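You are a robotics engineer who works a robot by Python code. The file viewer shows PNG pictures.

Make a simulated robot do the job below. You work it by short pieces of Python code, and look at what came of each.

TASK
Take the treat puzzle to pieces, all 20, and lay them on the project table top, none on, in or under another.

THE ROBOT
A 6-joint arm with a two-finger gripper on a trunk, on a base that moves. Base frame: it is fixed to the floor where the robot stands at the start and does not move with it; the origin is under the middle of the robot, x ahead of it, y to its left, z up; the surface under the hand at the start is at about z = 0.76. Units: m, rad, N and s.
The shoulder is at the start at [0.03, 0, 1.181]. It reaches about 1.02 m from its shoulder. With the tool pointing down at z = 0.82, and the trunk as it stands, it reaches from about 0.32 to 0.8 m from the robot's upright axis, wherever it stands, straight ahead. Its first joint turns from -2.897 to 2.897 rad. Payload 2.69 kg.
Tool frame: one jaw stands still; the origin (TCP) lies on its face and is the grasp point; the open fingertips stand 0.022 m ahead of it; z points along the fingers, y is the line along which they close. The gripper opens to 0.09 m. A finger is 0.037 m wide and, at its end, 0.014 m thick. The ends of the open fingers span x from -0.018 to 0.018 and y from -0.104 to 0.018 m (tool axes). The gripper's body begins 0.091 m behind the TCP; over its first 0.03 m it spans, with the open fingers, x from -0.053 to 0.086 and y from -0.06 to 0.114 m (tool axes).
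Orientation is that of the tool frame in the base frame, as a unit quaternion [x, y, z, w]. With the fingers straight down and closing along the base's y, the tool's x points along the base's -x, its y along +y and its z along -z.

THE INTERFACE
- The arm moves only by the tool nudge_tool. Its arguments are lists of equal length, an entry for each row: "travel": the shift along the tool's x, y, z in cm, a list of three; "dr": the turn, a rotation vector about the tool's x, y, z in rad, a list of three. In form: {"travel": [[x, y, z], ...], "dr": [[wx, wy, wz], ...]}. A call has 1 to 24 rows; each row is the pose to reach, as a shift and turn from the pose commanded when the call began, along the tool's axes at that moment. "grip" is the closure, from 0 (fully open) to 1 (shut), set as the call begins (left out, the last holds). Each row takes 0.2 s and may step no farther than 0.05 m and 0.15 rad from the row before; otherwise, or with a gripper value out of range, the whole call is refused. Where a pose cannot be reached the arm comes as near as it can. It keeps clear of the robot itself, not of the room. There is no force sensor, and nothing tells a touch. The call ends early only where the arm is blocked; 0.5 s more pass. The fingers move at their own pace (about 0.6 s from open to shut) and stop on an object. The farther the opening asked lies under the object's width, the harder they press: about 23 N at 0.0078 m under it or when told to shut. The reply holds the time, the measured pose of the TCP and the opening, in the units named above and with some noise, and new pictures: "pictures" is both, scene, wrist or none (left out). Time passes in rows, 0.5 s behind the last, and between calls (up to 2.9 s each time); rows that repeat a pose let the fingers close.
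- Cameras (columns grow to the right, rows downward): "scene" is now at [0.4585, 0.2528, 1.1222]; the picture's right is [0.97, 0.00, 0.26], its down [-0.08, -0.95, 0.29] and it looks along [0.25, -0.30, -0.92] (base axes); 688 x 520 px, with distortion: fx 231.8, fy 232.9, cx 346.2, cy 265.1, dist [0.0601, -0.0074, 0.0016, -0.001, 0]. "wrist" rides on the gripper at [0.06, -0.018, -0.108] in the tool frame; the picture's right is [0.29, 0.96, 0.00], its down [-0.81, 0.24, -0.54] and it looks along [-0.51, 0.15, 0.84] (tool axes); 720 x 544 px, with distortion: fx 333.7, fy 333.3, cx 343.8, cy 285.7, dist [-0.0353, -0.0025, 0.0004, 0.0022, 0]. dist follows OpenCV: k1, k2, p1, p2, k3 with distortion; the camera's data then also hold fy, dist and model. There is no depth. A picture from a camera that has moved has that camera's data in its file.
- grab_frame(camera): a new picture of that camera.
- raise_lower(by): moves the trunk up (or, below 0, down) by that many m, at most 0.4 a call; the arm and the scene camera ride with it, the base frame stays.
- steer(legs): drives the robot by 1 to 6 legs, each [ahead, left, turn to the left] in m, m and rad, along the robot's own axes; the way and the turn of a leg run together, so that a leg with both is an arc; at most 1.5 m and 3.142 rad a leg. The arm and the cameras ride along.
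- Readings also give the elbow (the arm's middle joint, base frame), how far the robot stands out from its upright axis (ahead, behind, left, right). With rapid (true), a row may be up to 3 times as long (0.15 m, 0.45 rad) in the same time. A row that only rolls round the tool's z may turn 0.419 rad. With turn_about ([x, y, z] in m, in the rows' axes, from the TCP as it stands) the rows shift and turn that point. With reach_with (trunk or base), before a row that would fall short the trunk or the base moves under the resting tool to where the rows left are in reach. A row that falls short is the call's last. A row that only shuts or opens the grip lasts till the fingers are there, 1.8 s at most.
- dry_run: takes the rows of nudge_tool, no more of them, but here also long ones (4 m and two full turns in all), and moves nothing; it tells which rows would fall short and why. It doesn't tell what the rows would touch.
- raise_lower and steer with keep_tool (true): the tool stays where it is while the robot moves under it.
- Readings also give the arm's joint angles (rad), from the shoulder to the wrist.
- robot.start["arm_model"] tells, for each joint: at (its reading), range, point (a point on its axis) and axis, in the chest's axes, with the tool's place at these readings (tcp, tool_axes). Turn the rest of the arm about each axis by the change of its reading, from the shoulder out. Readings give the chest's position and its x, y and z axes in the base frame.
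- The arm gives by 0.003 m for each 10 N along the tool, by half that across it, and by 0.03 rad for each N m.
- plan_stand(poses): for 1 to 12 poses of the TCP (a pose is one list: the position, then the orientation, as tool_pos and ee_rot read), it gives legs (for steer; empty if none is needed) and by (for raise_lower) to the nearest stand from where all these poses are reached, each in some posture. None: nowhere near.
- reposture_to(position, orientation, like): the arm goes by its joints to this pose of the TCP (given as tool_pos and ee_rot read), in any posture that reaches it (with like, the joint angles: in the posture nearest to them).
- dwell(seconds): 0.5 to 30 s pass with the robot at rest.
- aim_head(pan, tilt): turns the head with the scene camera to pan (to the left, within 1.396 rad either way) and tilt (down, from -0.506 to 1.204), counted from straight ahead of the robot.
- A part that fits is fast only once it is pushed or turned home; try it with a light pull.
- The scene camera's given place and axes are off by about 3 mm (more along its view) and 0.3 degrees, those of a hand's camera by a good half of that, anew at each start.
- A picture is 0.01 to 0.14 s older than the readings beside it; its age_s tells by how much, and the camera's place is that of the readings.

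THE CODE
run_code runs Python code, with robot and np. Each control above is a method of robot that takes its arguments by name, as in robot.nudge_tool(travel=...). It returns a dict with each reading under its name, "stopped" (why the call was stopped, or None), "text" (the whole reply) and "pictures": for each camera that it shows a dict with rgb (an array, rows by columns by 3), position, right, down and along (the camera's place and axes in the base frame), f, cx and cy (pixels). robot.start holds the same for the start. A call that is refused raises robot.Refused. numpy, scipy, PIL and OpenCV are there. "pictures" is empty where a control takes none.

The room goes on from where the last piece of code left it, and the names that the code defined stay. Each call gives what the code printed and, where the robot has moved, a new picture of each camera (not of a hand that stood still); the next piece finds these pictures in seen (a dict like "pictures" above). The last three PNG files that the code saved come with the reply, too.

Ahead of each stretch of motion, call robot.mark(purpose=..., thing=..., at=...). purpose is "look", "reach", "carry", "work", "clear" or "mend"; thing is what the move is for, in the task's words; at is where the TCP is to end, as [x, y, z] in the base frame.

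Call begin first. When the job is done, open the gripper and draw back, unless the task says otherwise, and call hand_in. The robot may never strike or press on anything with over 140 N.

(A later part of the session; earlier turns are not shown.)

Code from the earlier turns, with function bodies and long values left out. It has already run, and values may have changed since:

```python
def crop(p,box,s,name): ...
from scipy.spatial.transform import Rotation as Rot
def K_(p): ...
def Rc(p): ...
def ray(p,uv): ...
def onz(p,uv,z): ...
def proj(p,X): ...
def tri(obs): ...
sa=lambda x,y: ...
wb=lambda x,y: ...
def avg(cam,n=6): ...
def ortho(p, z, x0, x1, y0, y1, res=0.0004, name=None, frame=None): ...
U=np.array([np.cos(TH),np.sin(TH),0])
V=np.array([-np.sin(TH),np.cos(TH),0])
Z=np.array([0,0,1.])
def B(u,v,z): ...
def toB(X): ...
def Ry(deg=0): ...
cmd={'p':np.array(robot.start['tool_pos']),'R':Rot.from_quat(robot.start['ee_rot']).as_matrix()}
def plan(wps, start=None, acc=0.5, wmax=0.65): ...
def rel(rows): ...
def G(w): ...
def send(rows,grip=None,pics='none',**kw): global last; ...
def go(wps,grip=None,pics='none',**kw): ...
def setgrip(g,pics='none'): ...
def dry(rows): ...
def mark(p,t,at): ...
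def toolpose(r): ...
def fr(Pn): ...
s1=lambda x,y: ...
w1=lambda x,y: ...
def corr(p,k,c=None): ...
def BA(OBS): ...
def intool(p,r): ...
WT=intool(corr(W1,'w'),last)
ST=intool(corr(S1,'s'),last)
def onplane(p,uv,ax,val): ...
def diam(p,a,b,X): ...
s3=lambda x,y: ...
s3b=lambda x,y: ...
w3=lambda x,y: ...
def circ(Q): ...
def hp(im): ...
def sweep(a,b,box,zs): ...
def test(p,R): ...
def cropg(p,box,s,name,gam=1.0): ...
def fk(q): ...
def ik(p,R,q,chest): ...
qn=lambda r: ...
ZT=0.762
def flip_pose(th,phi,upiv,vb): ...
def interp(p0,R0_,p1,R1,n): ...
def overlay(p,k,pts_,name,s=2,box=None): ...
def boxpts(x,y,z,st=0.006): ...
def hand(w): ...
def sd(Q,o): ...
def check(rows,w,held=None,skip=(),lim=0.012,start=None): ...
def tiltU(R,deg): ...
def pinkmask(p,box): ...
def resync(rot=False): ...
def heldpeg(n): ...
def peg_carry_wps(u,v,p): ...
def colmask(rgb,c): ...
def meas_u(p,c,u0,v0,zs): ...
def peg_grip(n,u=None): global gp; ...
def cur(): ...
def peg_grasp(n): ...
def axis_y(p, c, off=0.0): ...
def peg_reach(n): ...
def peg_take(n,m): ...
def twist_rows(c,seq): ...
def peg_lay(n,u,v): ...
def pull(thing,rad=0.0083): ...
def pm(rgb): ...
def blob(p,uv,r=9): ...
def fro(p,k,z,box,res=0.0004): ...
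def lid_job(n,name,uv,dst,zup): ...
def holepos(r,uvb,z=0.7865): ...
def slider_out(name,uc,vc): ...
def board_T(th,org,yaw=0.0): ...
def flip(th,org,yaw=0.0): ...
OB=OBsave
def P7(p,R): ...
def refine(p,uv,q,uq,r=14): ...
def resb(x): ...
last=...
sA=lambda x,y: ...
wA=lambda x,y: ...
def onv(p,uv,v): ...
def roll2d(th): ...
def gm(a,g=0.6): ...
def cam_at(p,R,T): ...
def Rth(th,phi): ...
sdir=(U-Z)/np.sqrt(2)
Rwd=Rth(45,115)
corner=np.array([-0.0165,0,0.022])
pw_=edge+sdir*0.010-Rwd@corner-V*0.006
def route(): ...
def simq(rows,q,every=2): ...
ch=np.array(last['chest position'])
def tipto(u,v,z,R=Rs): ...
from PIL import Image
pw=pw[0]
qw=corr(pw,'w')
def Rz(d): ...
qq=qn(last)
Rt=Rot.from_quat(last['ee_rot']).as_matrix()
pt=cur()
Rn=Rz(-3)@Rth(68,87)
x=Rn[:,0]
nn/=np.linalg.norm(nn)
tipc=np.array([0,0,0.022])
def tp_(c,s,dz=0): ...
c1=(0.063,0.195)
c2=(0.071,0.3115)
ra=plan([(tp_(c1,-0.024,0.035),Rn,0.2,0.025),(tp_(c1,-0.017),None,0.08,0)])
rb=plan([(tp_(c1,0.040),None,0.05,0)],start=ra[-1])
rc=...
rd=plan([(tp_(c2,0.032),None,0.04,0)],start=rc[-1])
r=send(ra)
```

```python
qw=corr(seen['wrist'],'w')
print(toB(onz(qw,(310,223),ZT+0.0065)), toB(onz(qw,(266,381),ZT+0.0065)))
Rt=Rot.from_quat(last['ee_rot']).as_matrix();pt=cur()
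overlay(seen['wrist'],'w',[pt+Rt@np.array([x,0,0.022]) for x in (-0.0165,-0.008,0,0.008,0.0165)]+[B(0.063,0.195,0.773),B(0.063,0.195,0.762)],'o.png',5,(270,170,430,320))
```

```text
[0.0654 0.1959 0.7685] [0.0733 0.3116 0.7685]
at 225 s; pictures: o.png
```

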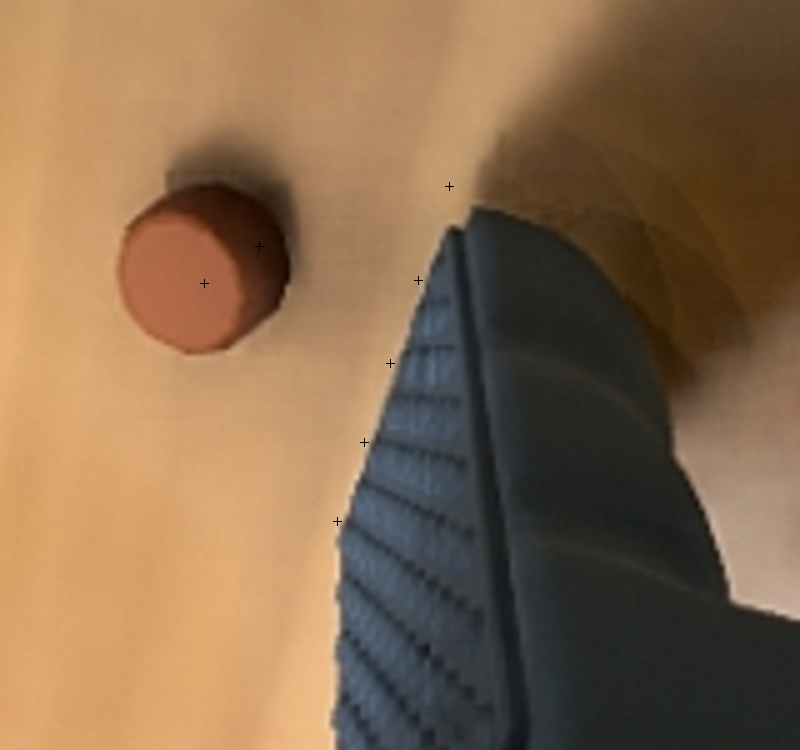

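```python
rb=plan([(tp_(c1,-0.009,-0.0022),None,0.05,0.004),(tp_(c1,0.040,-0.0022),None,0.05,0)])
mark('carry','treat',rb[-1][0]); r=send(rb,pics='wrist')
qw=corr(r['pictures']['wrist'],'w')
Image.fromarray(r['pictures']['wrist']['rgb']).save('a.png')
```

```text
t 227.0 rows 6 B [0.093  0.1939 0.7883] err mm [-1.5  1.2  0.6] rot [-0.     0.     0.002] w 0.0902 stop None
at 227 s; pictures: scene, wrist, a.png
```

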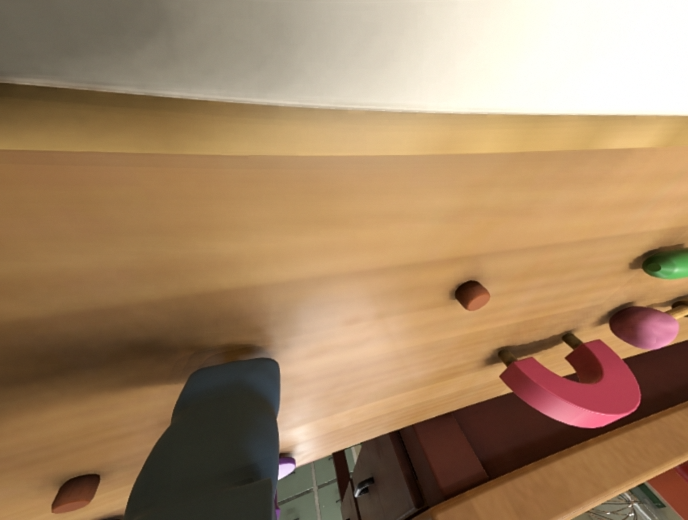

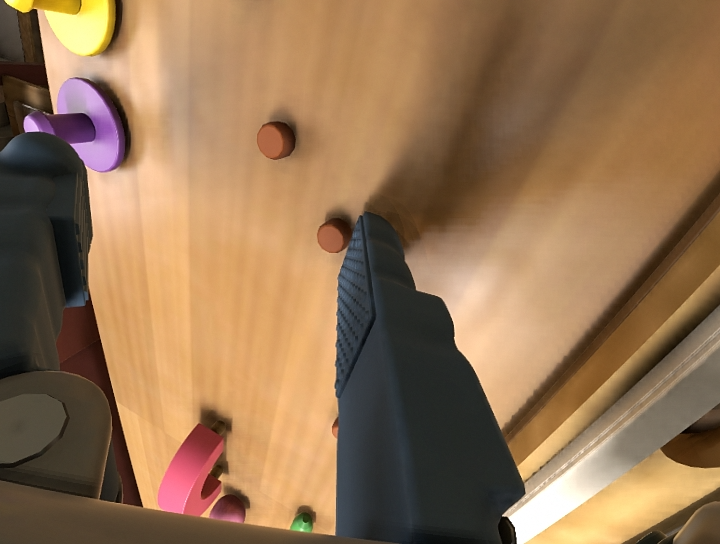

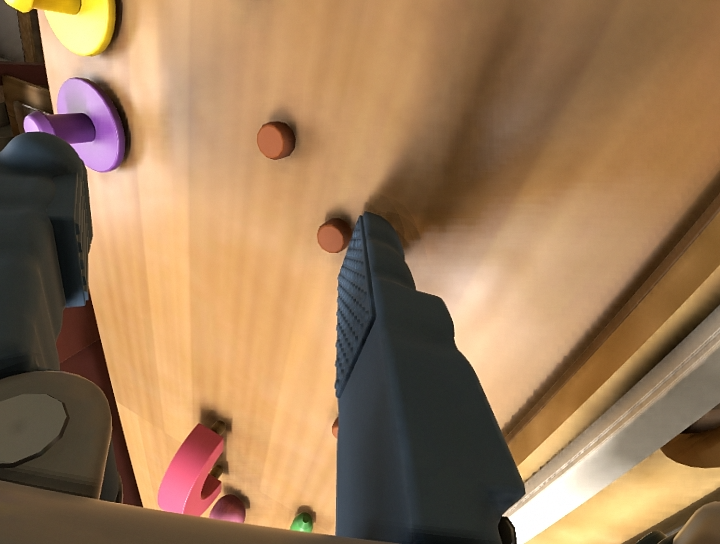

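```python
t1n=toB(onz(qw,(334,236),ZT+0.0065));print(t1n)
OB['t1']=('c',t1n[0],t1n[1],0.0068,0.762,0.774)
rc=plan([(tp_(c1,0.026,0.012),None,0.12,0.012),(tp_(c2,-0.026,0.018),None,0.18,0.02),(tp_(c2,-0.014,-0.0022),None,0.08,0)])
rd=plan([(tp_(c2,0.033,-0.0022),None,0.04,0)],start=rc[-1])
check(rc,0.09);check(rd,0.09,start=rc[-1],skip=('t2',))
simq(rc+rd,qn(last),2)
dry(rc+rd)
```

```text
[0.1082 0.1936 0.7685]
rows 7 close: {('fix', 'table'): (-0.0023, 6), ('fix', 't1'): (0.0013, 0), ('fix', 't2'): (0.0055, 6), ('scam', 'rails'): (0.0118, 6)}
rows 7 close: {('fix', 'table'): (-0.0023, 6), ('scam', 'rails'): (0.0108, 0)}
0 [0.086 0.194 0.796] [-0.28  1.    1.9   0.85 -0.18 -1.95] 0.0002 wr 0.517
2 [0.062 0.244 0.804] [-0.4   0.98  1.9   1.12 -0.19 -2.11] 0.0001 wr 0.519
4 [0.041 0.301 0.806] [-0.51  0.99  1.85  1.48 -0.21 -2.35] 0.0001 wr 0.534
6 [0.049 0.311 0.788] [-0.52  1.05  1.79  1.52 -0.22 -2.39] 0.0001 wr 0.546
8 [0.062 0.311 0.788] [-0.5   1.06  1.75  1.62 -0.21 -2.51] 0.0 wr 0.557
10 [0.076 0.31  0.788] [-0.49  1.07  1.71  1.72 -0.21 -2.63] 0.0 wr 0.568
12 [0.09  0.31  0.788] [-0.47  1.08  1.67  1.84 -0.21 -2.76] 0.0 wr 0.579
13 [0.096 0.31  0.788] [-0.46  1.09  1.66  1.89 -0.21 -2.82] 0.0 wr 0.583
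every row is in reach
at 227 s; pictures: scene, wrist
```

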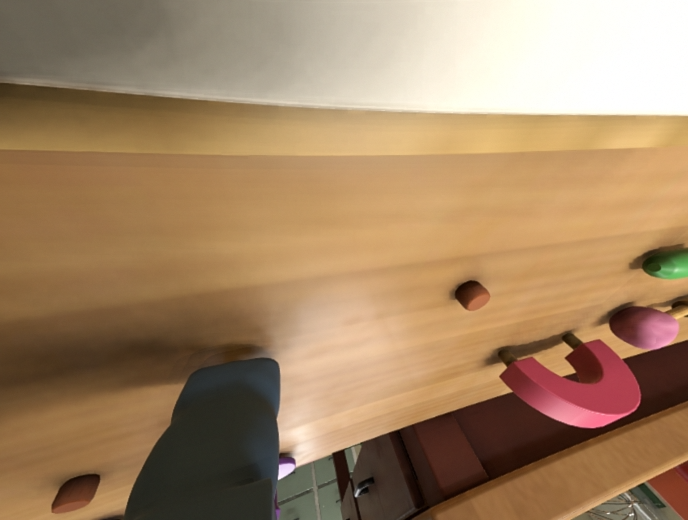

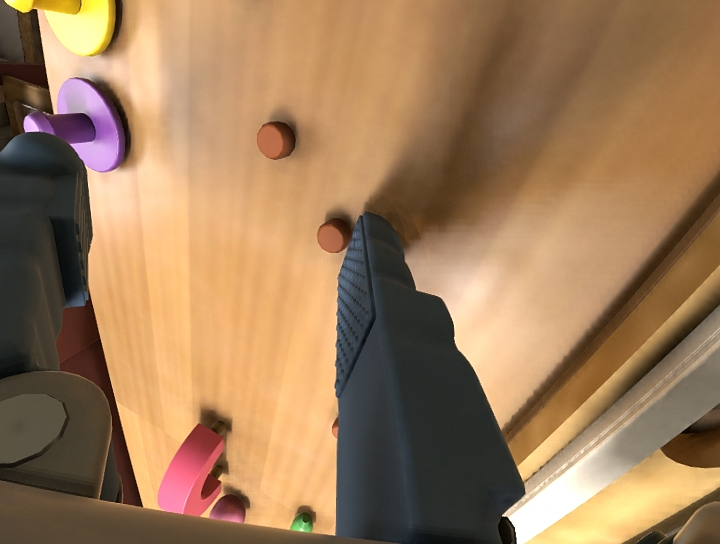

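```python
mark('reach','treat',rc[-1][0]); r=send(rc)
e=np.array(r['tool_pos'])-cmd['p']
if np.abs(e).max()<0.004:
    mark('carry','treat',rd[-1][0]); r=send(rd); print(r['joint angles'])
```

```text
t 229.5 rows 7 B [0.0475 0.3108 0.7881] err mm [-1.3 -0.2  0.4] rot [-0.     0.     0.002] w 0.0902 stop None
t 231.4 rows 7 B [0.0954 0.3091 0.7886] err mm [-0.4 -0.5  0.9] rot [-0.     0.     0.002] w 0.0902 stop None
[-0.456, 1.068, 0.0, 1.681, 1.843, -0.201, -2.784]
at 231 s; pictures: scene, wrist
```

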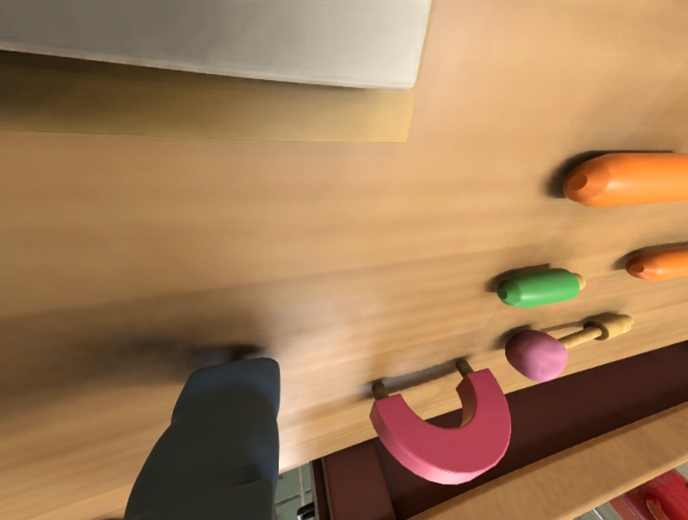

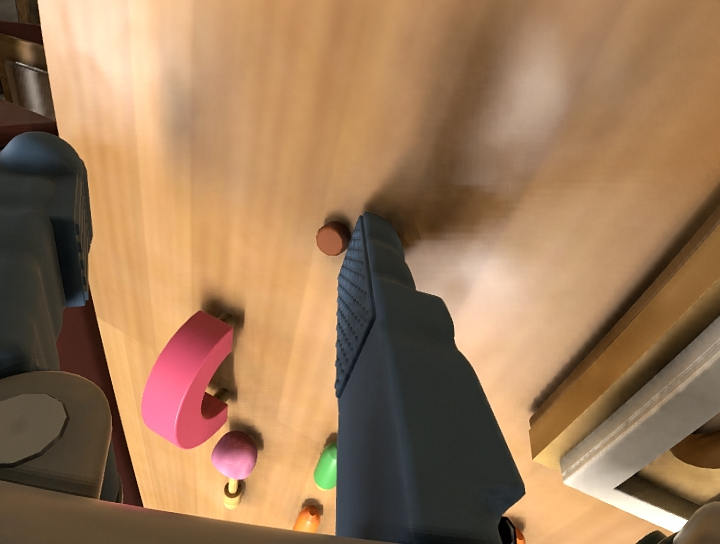

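```python
qw=corr(seen['wrist'],'w');t2n=toB(onz(qw,(333,238),ZT+0.0065));print(t2n)
OB['t2']=('c',t2n[0],t2n[1],0.0068,0.762,0.774)
pa=pw_-U*0.035+Z*0.012
r2=plan([(cmd['p']-U*0.02+Z*0.04,None,0.12,0.02),(B(-0.04,0.235,0.885),Rth(57,105),0.22,0.05),(B(-0.215,0.18,0.86),Rth(47,115),0.2,0.04),(pa,Rwd,0.12,0)])
check(r2,0.09,lim=0.02);simq(r2,qn(last),1);dry(r2)
```

```text
[0.1096 0.3102 0.7685]
rows 15 close: {('fix', 'table'): (0.0016, 0), ('fix', 't2'): (0.0008, 0), ('scam', 'rails'): (0.0148, 0), ('fix', 'board'): (0.0135, 12)}
0 [0.09  0.31  0.799] [-0.47  1.05  1.69  1.89 -0.21 -2.82] 0.0 wr 0.579
1 [0.079 0.309 0.82 ] [-0.48  1.    1.74  1.9  -0.21 -2.82] 0.0 wr 0.569
2 [0.059 0.299 0.836] [-0.51  0.95  1.82  1.76 -0.27 -2.66] 0.0001 wr 0.549
3 [0.027 0.278 0.852] [-0.56  0.89  1.94  1.62 -0.38 -2.46] 0.0 wr 0.515
4 [-0.006  0.257  0.868] [-0.62  0.84  2.05  1.58 -0.49 -2.35] 0.0001 wr 0.482
5 [-0.042  0.238  0.878] [-0.7   0.82  2.14  1.59 -0.6  -2.27] 0.0001 wr 0.451
6 [-0.078  0.223  0.879] [-0.77  0.81  2.23  1.57 -0.66 -2.14] 0.0 wr 0.419
7 [-0.114  0.212  0.874] [-0.85  0.83  2.29  1.57 -0.72 -2.01] 0.0 wr 0.392
8 [-0.151  0.2    0.869] [-0.95  0.86  2.34  1.61 -0.76 -1.9 ] 0.0 wr 0.367
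9 [-0.187  0.189  0.863] [-1.05  0.9   2.37  1.68 -0.79 -1.81] 0.0 wr 0.346
10 [-0.213  0.182  0.85 ] [-1.14  0.96  2.37  1.74 -0.8  -1.75] 0.0 wr 0.335
11 [-0.228  0.179  0.834] [-1.19  1.02  2.36  1.74 -0.79 -1.68] 0.0 wr 0.326
12 [-0.24   0.178  0.813] [-1.23  1.08  2.34  1.74 -0.78 -1.62] 0.0 wr 0.322
13 [-0.25   0.177  0.793] [-1.26  1.14  2.31  1.75 -0.77 -1.57] 0.0 wr 0.318
14 [-0.255  0.176  0.783] [-1.28  1.17  2.29  1.75 -0.77 -1.55] 0.0 wr 0.316
every row is in reach
at 231 s; pictures: scene, wrist
```

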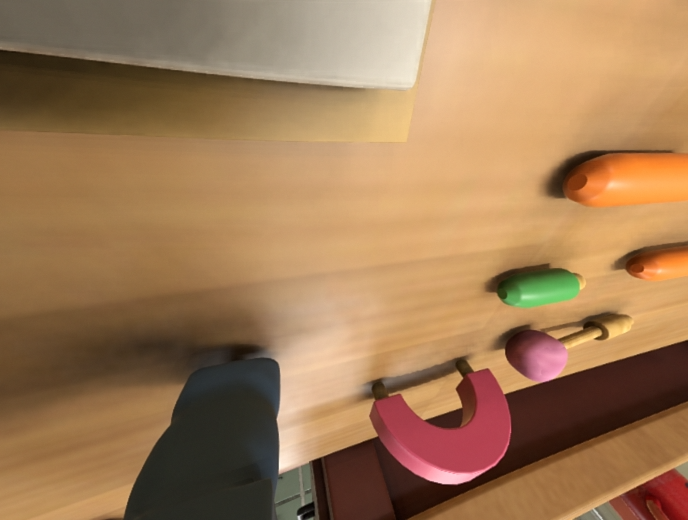

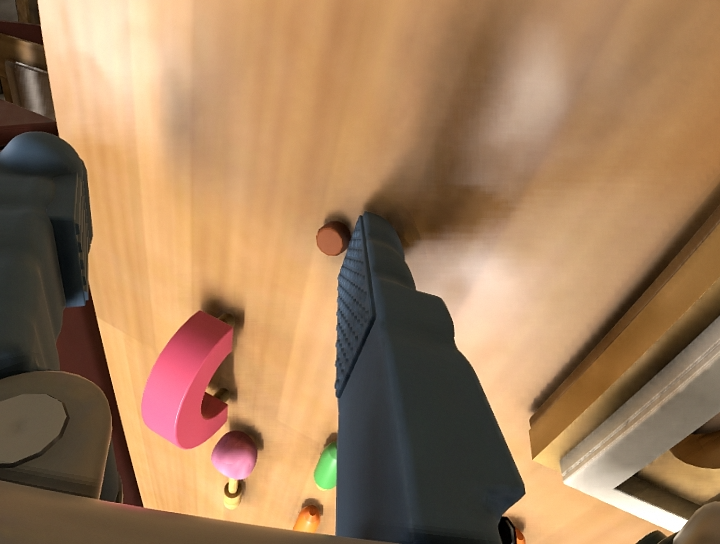

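```python
pa=pw_-U*0.03+Z*0.004
r2=plan([(cmd['p']-U*0.022+Z*0.04,None,0.12,0.02),(B(-0.04,0.235,0.88),Rth(57,105),0.22,0.05),(B(-0.232,0.18,0.855),Rth(47,115),0.2,0.04),(pa,Rwd,0.12,0)])
res=check(r2,0.09,lim=0.02)
mark('reach','puzzle board',pa); r=send(r2); print(r['joint angles'])
```

```text
rows 15 close: {('fix', 'table'): (0.0016, 0), ('fix', 't2'): (0.0009, 0), ('scam', 'rails'): (0.0147, 0), ('fix', 'board'): (0.0151, 12)}
t 235.0 rows 15 B [-0.2516  0.1752  0.7759] err mm [-1.4 -0.9  0.9] rot [-0.005  0.004  0.   ] w 0.0902 stop None
[-1.262, 1.19, 0.0, 2.293, 1.709, -0.775, -1.525]
at 235 s; pictures: scene, wrist
```

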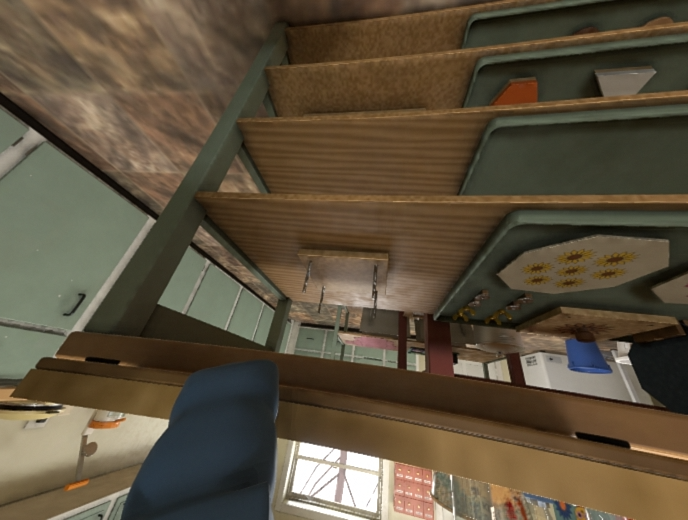

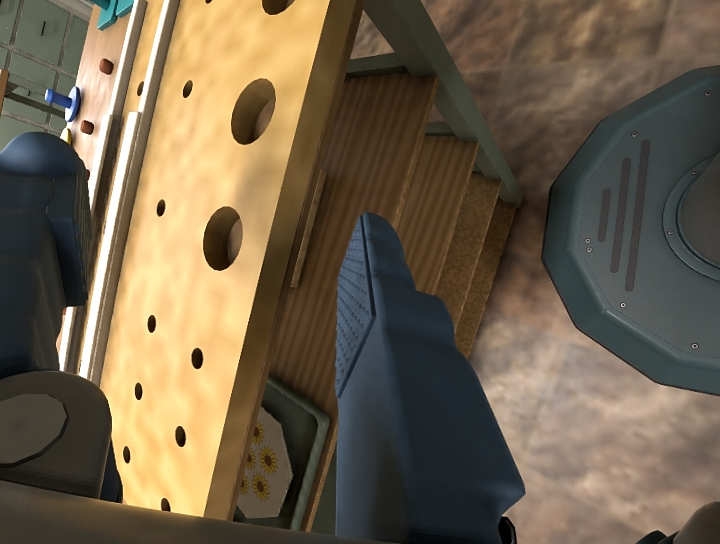

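```python
ps,_=avg('scene',4);pw,_=avg('wrist',4)
qs=corr(ps,'s');qw=corr(pw,'w')
pts_=[B(-0.2085,v,z) for v in np.arange(0.02,0.36,0.02) for z in (0.759,0.781)]+[B(-0.14,v,0.762) for v in np.arange(0.02,0.36,0.02)]
overlay(ps,'s',pts_,'o1.png',3,(0,300,688,520));overlay(pw,'w',pts_,'o2.png',2,(150,0,500,544))
print(toB(qs['position']),toB(qw['position']))
```

```text
[-0.3537  0.2291  0.7549] [-0.3241  0.1695  0.8743]
at 235 s; pictures: o2.png
```

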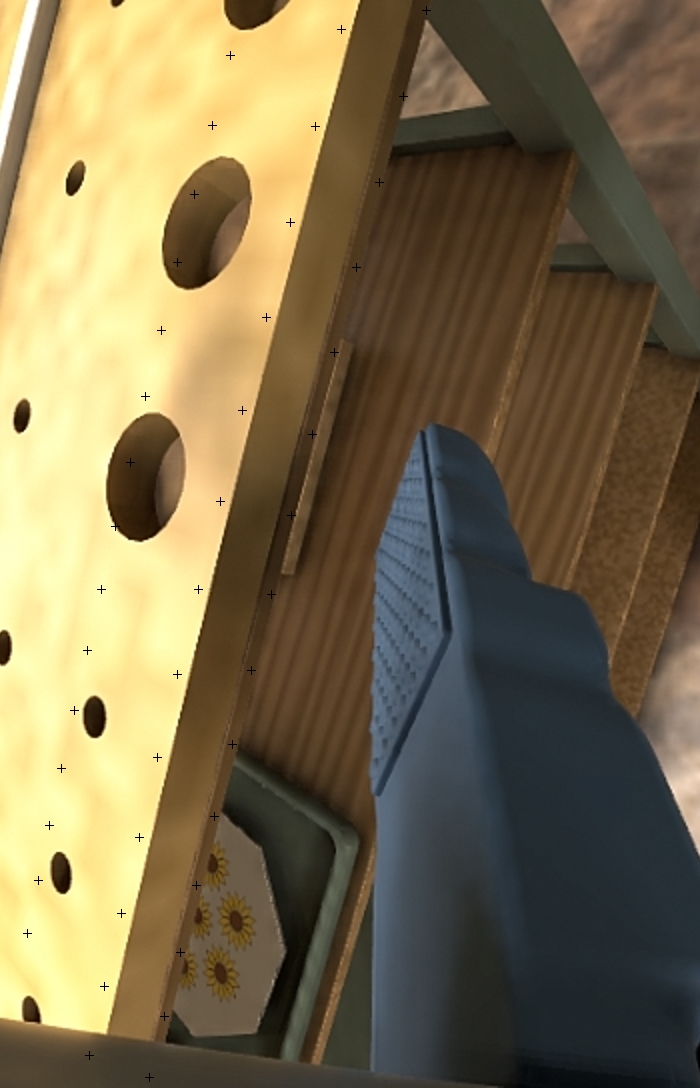

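```python
ps2=dict(ps);ps2['rgb']=np.uint8(255*(ps['rgb']/255)**0.6)
overlay(ps2,'s',pts_,'o3.png',4,(300,350,688,520));overlay(ps2,'s',pts_,'o4.png',4,(0,310,388,480))
```

```text
at 235 s; pictures: o3.png, o4.png
```

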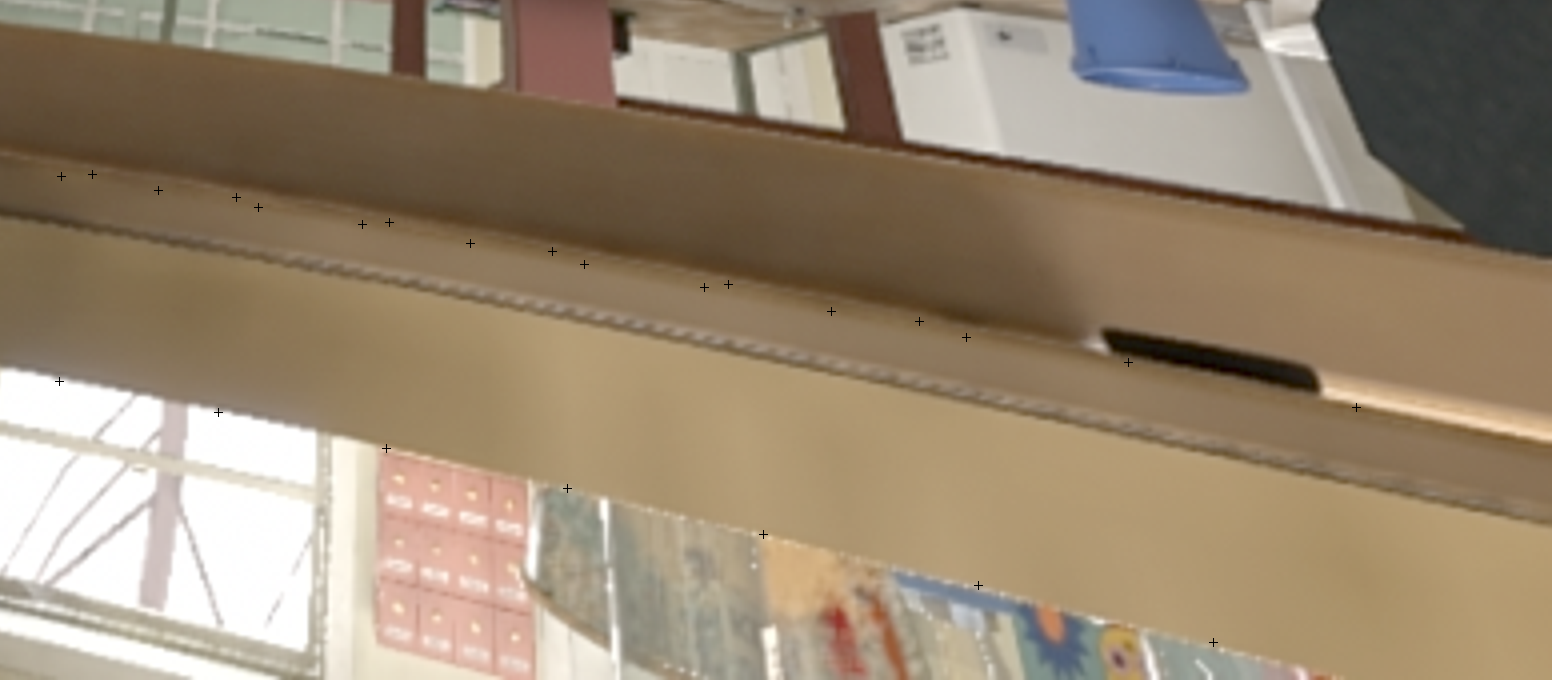

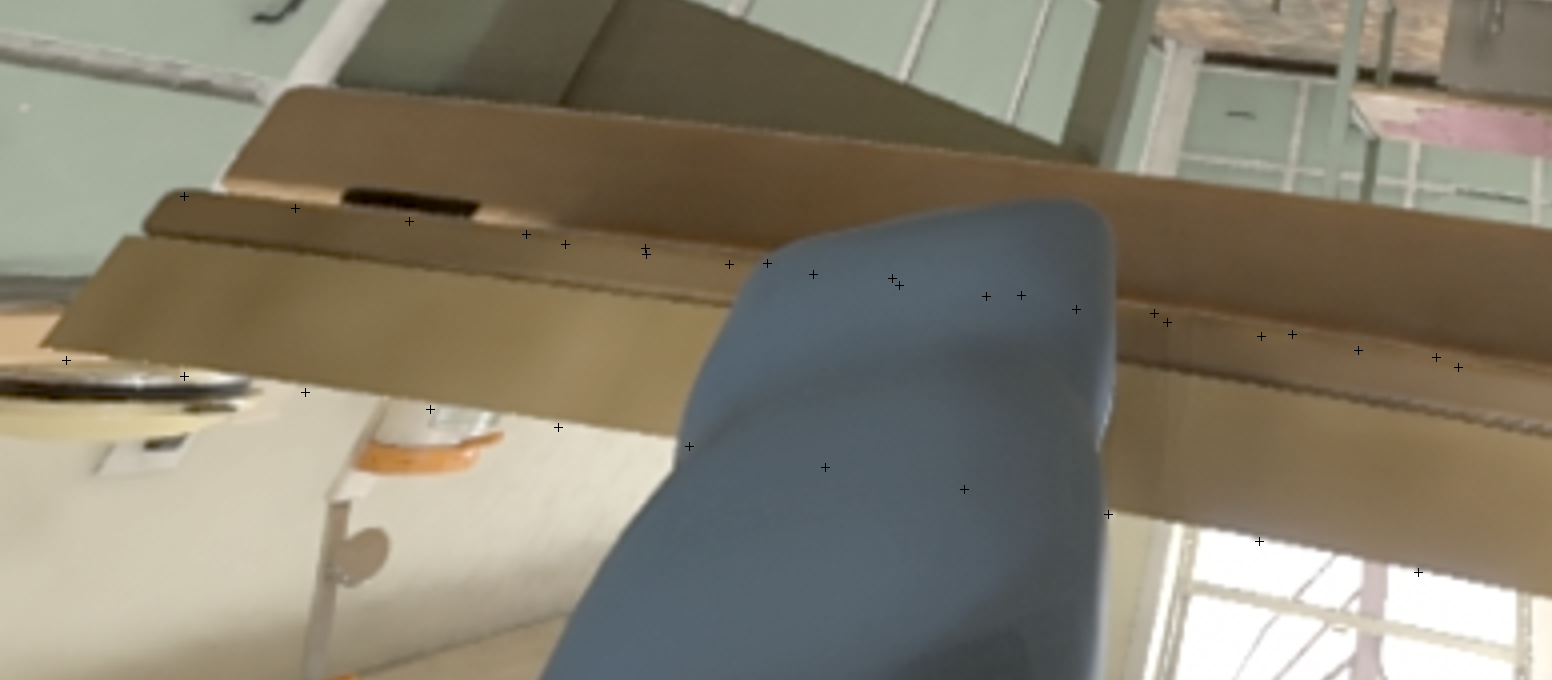

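```python
pt0=pw_+sdir*0.004-Z*0.001
re1=plan([(pt0-U*0.016-Z*0.004,None,0.06,0.008),(pt0-Z*0.003,None,0.04,0)])
re2=plan([(pt0+Z*0.013,None,0.025,0)],start=re1[-1])
check(re1+re2,0.09,lim=0.01)
mark('reach','puzzle board',re1[-1][0]); r=send(re1)
mark('carry','puzzle board',re2[-1][0]); r=send(re2)
```

```text
rows 8 close: {('fix', 'board'): (-0.0062, 7)}
t 236.1 rows 4 B [-0.2184  0.1776  0.7651] err mm [-0.5  1.3  1. ] rot [-0.004  0.005 -0.001] w 0.0902 stop None
t 237.1 rows 4 B [-0.2181  0.1752  0.78  ] err mm [-0.7 -1.1 -0.1] rot [-0.003  0.01   0.003] w 0.0902 stop None
at 237 s; pictures: scene, wrist
```

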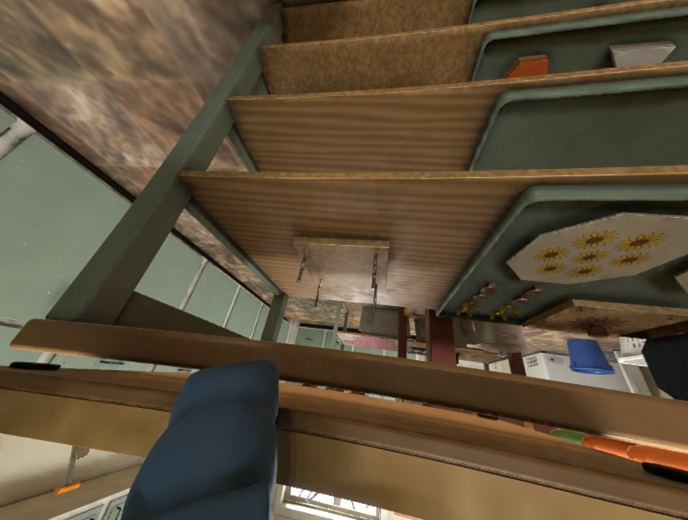

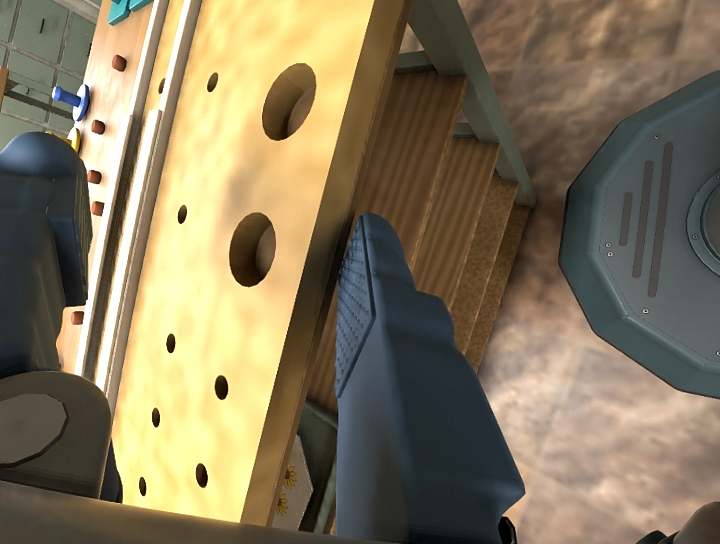

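```python
rf=plan([(pt0+Z*0.012+U*0.052,None,0.04,0)])
simq(rf,qn(last),3)
mark('carry','puzzle board',rf[-1][0]); r=send(rf)
```

```text
0 [-0.21   0.176  0.78 ] [-1.14  1.18  2.27  1.63 -0.82 -1.58] 0.0002 wr 0.328
3 [-0.188  0.176  0.78 ] [-1.07  1.18  2.25  1.58 -0.84 -1.6 ] 0.0001 wr 0.337
6 [-0.166  0.176  0.779] [-1.01  1.17  2.23  1.54 -0.85 -1.63] 0.0001 wr 0.346
t 238.9 rows 7 B [-0.1665  0.1749  0.7782] err mm [-1.1 -1.3 -0.9] rot [-0.006  0.007  0.001] w 0.0902 stop None
at 239 s; pictures: scene, wrist
```

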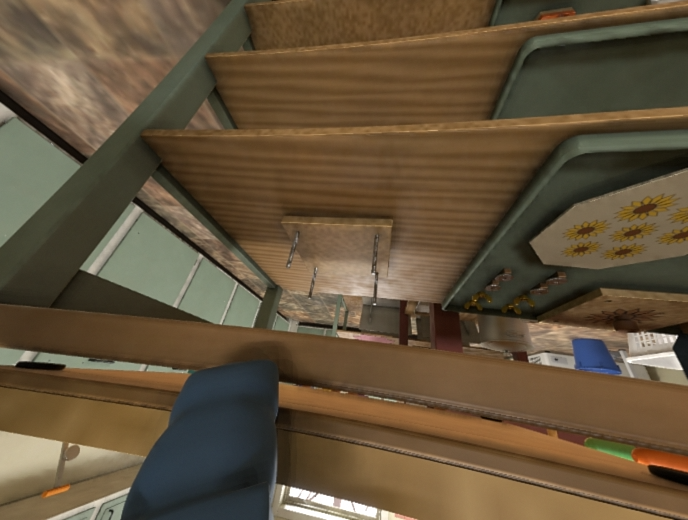

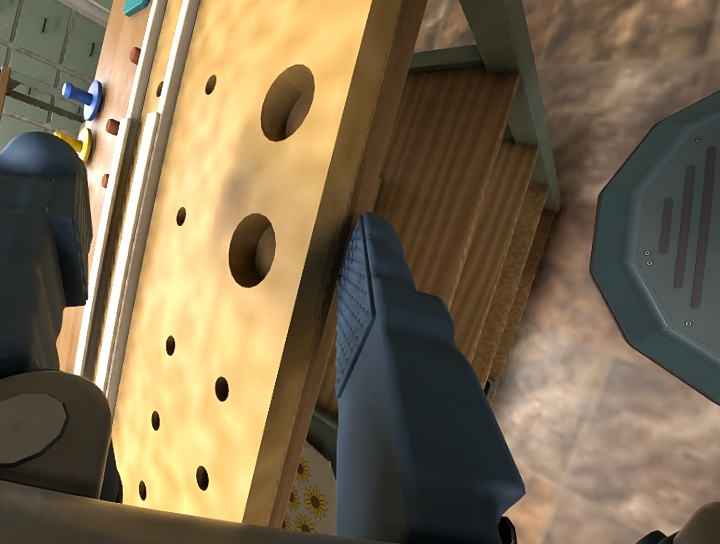

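```python
pf=cmd['p'].copy(); cB=toB(pf+Rwd@corner); print('corner',cB)
rg1=plan([(pf-Z*0.008,None,0.02,0)])
pS=B(-0.168,cB[1],0.7775)-Rwd@corner
rg2=plan([(pf-Z*0.008-U*0.024,None,0.06,0.01),(pS-U*0.004,None,0.06,0.004),(pS,None,0.04,0)],start=rg1[-1])
for p,R in rg1+rg2: print(toB(p+R@corner).round(4))
mark('carry','puzzle board',rg1[-1][0]); r=send(rg1)
mark('reach','puzzle board',rg2[-1][0]); r=send(rg2)
```

```text
corner [-0.1466  0.182   0.7601]
[-0.1466  0.182   0.7574]
[-0.1466  0.182   0.7547]
[-0.1466  0.182   0.7521]
[-0.1557  0.182   0.7521]
[-0.1662  0.182   0.7532]
[-0.1711  0.182   0.7621]
[-0.1717  0.182   0.7727]
[-0.168   0.182   0.7775]
t 239.9 rows 3 B [-0.1654  0.1753  0.7709] err mm [ 0.  -1.1 -0.2] rot [-0.002  0.004  0.001] w 0.0902 stop None
t 241.1 rows 5 B [-0.1865  0.176   0.7973] err mm [ 0.4 -0.4  0.8] rot [-0.002  0.004  0.001] w 0.0902 stop None
at 241 s; pictures: scene, wrist
```

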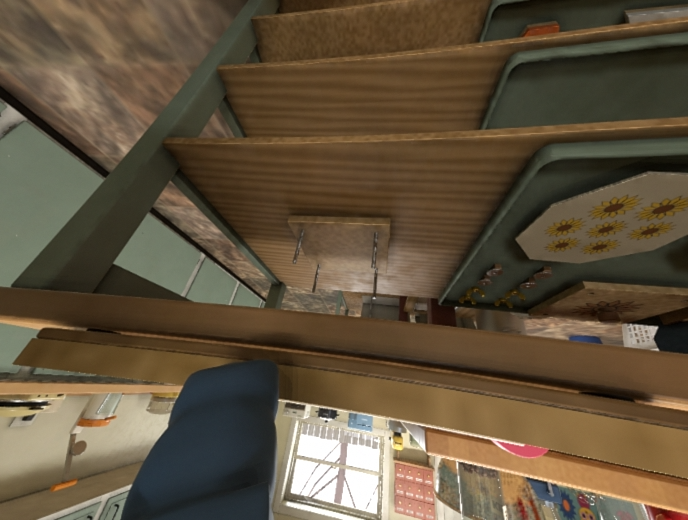

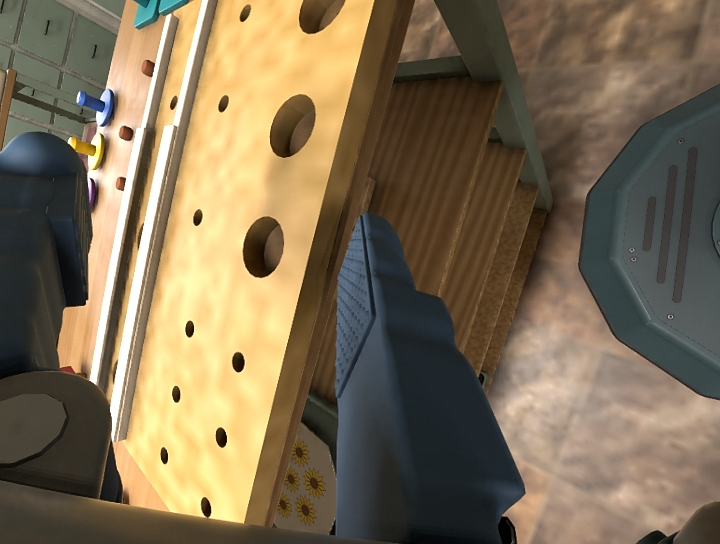

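```python
pw,_=avg('wrist',4);qw=corr(pw,'w')
crop(pw,(200,0,460,544),2,'c.png')
for uv in [(377,0),(340,140),(300,300),(246,520)]:print(toB(onz(qw,uv,0.786)).round(4))
```

```text
[-0.1577  0.0649  0.786 ]
[-0.1582  0.1253  0.786 ]
[-0.1595  0.1975  0.786 ]
[-0.1609  0.3121  0.786 ]
at 241 s; pictures: c.png
```

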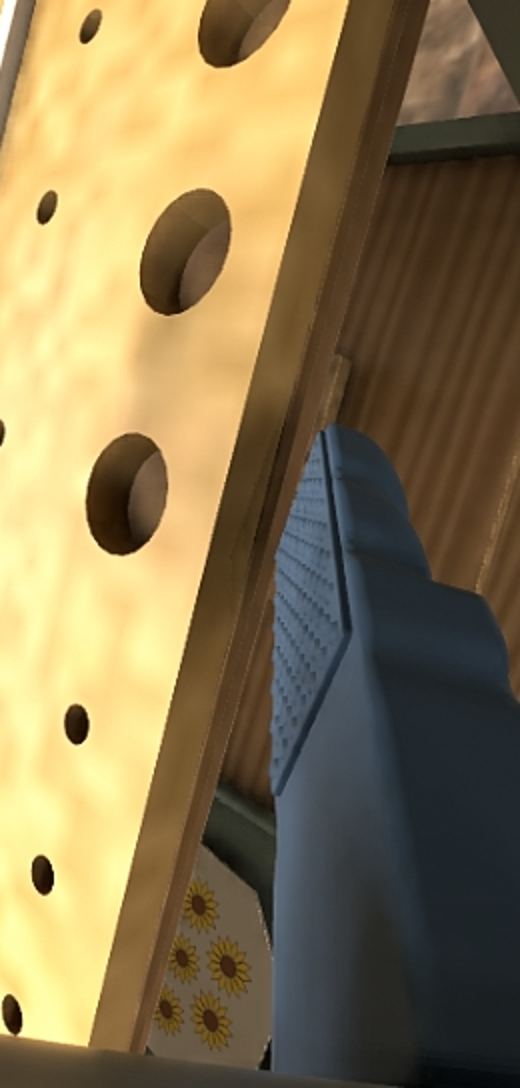

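```python
pE=B(-0.1245,cB[1]+0.002,0.7775)-Rwd@corner
rh=plan([(pE,None,0.035,0)])
mark('carry','puzzle board',pE); r=send(rh)
qw=None
```

```text
t 242.9 rows 7 B [-0.1469  0.1777  0.7982] err mm [-3.5 -0.1  1.7] rot [-0.003  0.01   0.003] w 0.0902 stop None
at 243 s; pictures: scene, wrist
```

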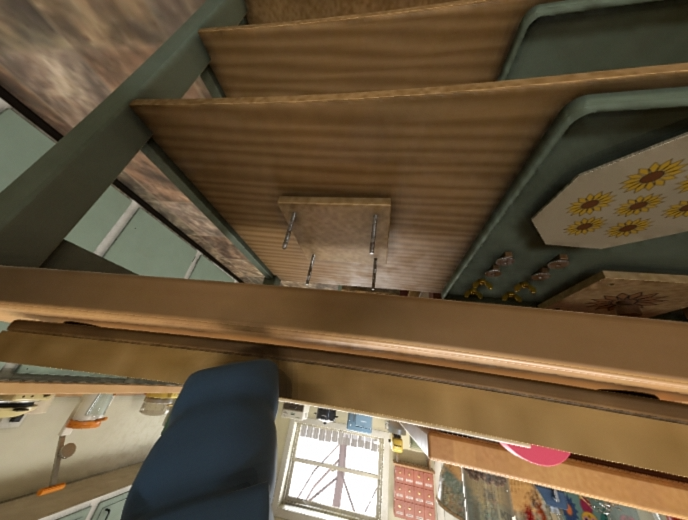

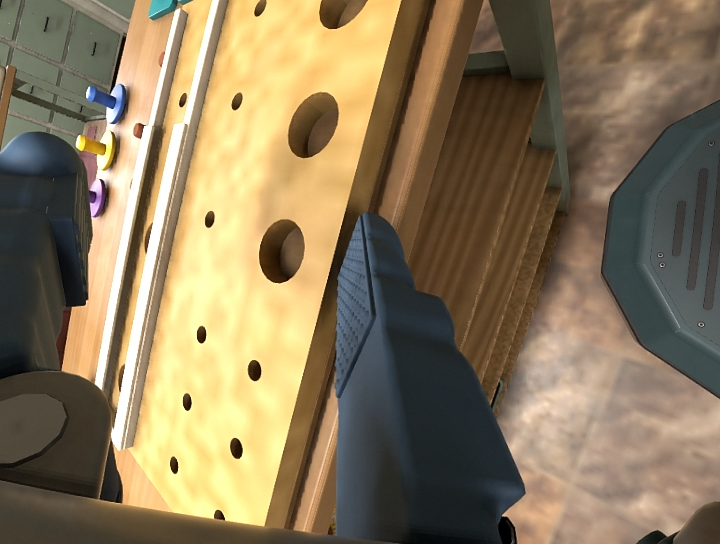

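```python
qw=corr(seen['wrist'],'w')
for uv in [(403,0),(322,295),(267,523)]:print(toB(onz(qw,uv,0.786)).round(4))
objs={'t1':(0.108,0.194),'t2':(0.11,0.31),'tb':(.14,.046),'sl':(0.19,-0.036),'lid':(0.254,0.13),'arch':(0.16,0.43),'red':(0,0.655),'wand':(0.14,0.62),'bnr':(-0.127,0.02),'bnl':(-0.127,0.357)}
for (P,R) in [(B(-0.05,0.22,1.02),Rth(55,100)),(B(-0.03,0.22,1.02),Rth(58,92))]:
    print(ik(P,R,qn(last),ch)[:2])
    for nm,T in (('s',ST),('w',WT)):
        try:
            c=cam_at(P,R,T); print(nm,toB(c['position']).round(3),{k:proj(c,B(*v,0.77))[0].round().astype(int).tolist() for k,v in objs.items()})
        except Exception as e: print(nm,e)
```

```text
[-0.1287  0.0666  0.786 ]
[-0.1287  0.1931  0.786 ]
[-0.1322  0.3067  0.786 ]
(array([-0.6705,  0.4194,  2.3015,  1.7656, -0.5779, -2.5639]), np.float64(3.908914635591392e-06))
s [-0.162  0.256  1.028] {'t1': [284, 241], 't2': [358, 241], 'tb': [190, 255], 'sl': [151, 275], 'lid': [262, 291], 'arch': [420, 259], 'red': [630, 178], 'wand': [528, 250], 'bnr': [-63, -20], 'bnl': [446, 31]}
w [-0.102  0.18   1.126] {'t1': [349, 166], 't2': [321, 256], 'tb': [365, 20], 'sl': [349, -69], 'lid': [271, 86], 'arch': [274, 317], 'red': [320, 488], 'wand': [259, 419], 'bnr': [675, 25], 'bnl': [485, 383]}
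(array([-0.5587,  0.391 ,  2.3088,  1.6465, -0.3889, -2.5666]), np.float64(8.930544941571074e-05))
s [-0.143  0.246  1.038] {'t1': [255, 242], 't2': [333, 240], 'tb': [142, 263], 'sl': [90, 289], 'lid': [230, 301], 'arch': [393, 258], 'red': [563, 177], 'wand': [487, 245], 'bnr': [-183, -77], 'bnl': [411, 30]}
w [-0.072  0.164  1.123] {'t1': [362, 131], 't2': [331, 227], 'tb': [383, -42], 'sl': [367, -155], 'lid': [274, 34], 'arch': [282, 287], 'red': [328, 445], 'wand': [269, 382], 'bnr': [736, -11], 'bnl': [494, 357]}
at 243 s; pictures: none, as the robot has not moved
```

```python
OB['board']=('b',(-0.132,0.082),(0.017,0.36),(0.762,0.787));OB['rails']=('b',(0.009,0.076),(0.023,0.355),(0.78,0.798))
PF=B(-0.08,0.21,1.03);RF=Rth(55,102)
rz=plan([(cmd['p']-U*0.025+Z*0.02,None,0.1,0.015),(cmd['p']-U*0.012+Z*0.10,None,0.2,0.04),(PF,RF,0.2,0)])
check(rz,0.09);simq(rz,qn(last),3)
mark('clear','puzzle board',PF); r=send(rz)
ps,_=avg('scene',4);pw,_=avg('wrist',4)
Image.fromarray(ps['rgb']).resize((1376,1040),Image.LANCZOS).save('s.png')
Image.fromarray(pw['rgb']).resize((1440,1088),Image.LANCZOS).save('w.png')
```

```text
rows 9 close: {('fix', 'table'): (0.0051, 0), ('fix', 'board'): (-0.0045, 0)}
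0 [-0.154  0.178  0.805] [-0.98  1.1   2.26  1.55 -0.86 -1.69] 0.0 wr 0.353
3 [-0.154  0.18   0.89 ] [-0.98  0.86  2.37  1.66 -0.86 -1.86] 0.0 wr 0.354
6 [-0.101  0.201  0.993] [-0.8   0.48  2.4   1.72 -0.7  -2.32] 0.0001 wr 0.377
8 [-0.08  0.21  1.03] [-0.73  0.37  2.36  1.83 -0.63 -2.57] 0.0 wr 0.39
t 245.2 rows 9 B [-0.0783  0.2092  1.0301] err mm [ 1.5 -1.1  0.1] rot [0.004 0.    0.003] w 0.0902 stop None
at 245 s; pictures: scene, wrist, s.png, w.png
```

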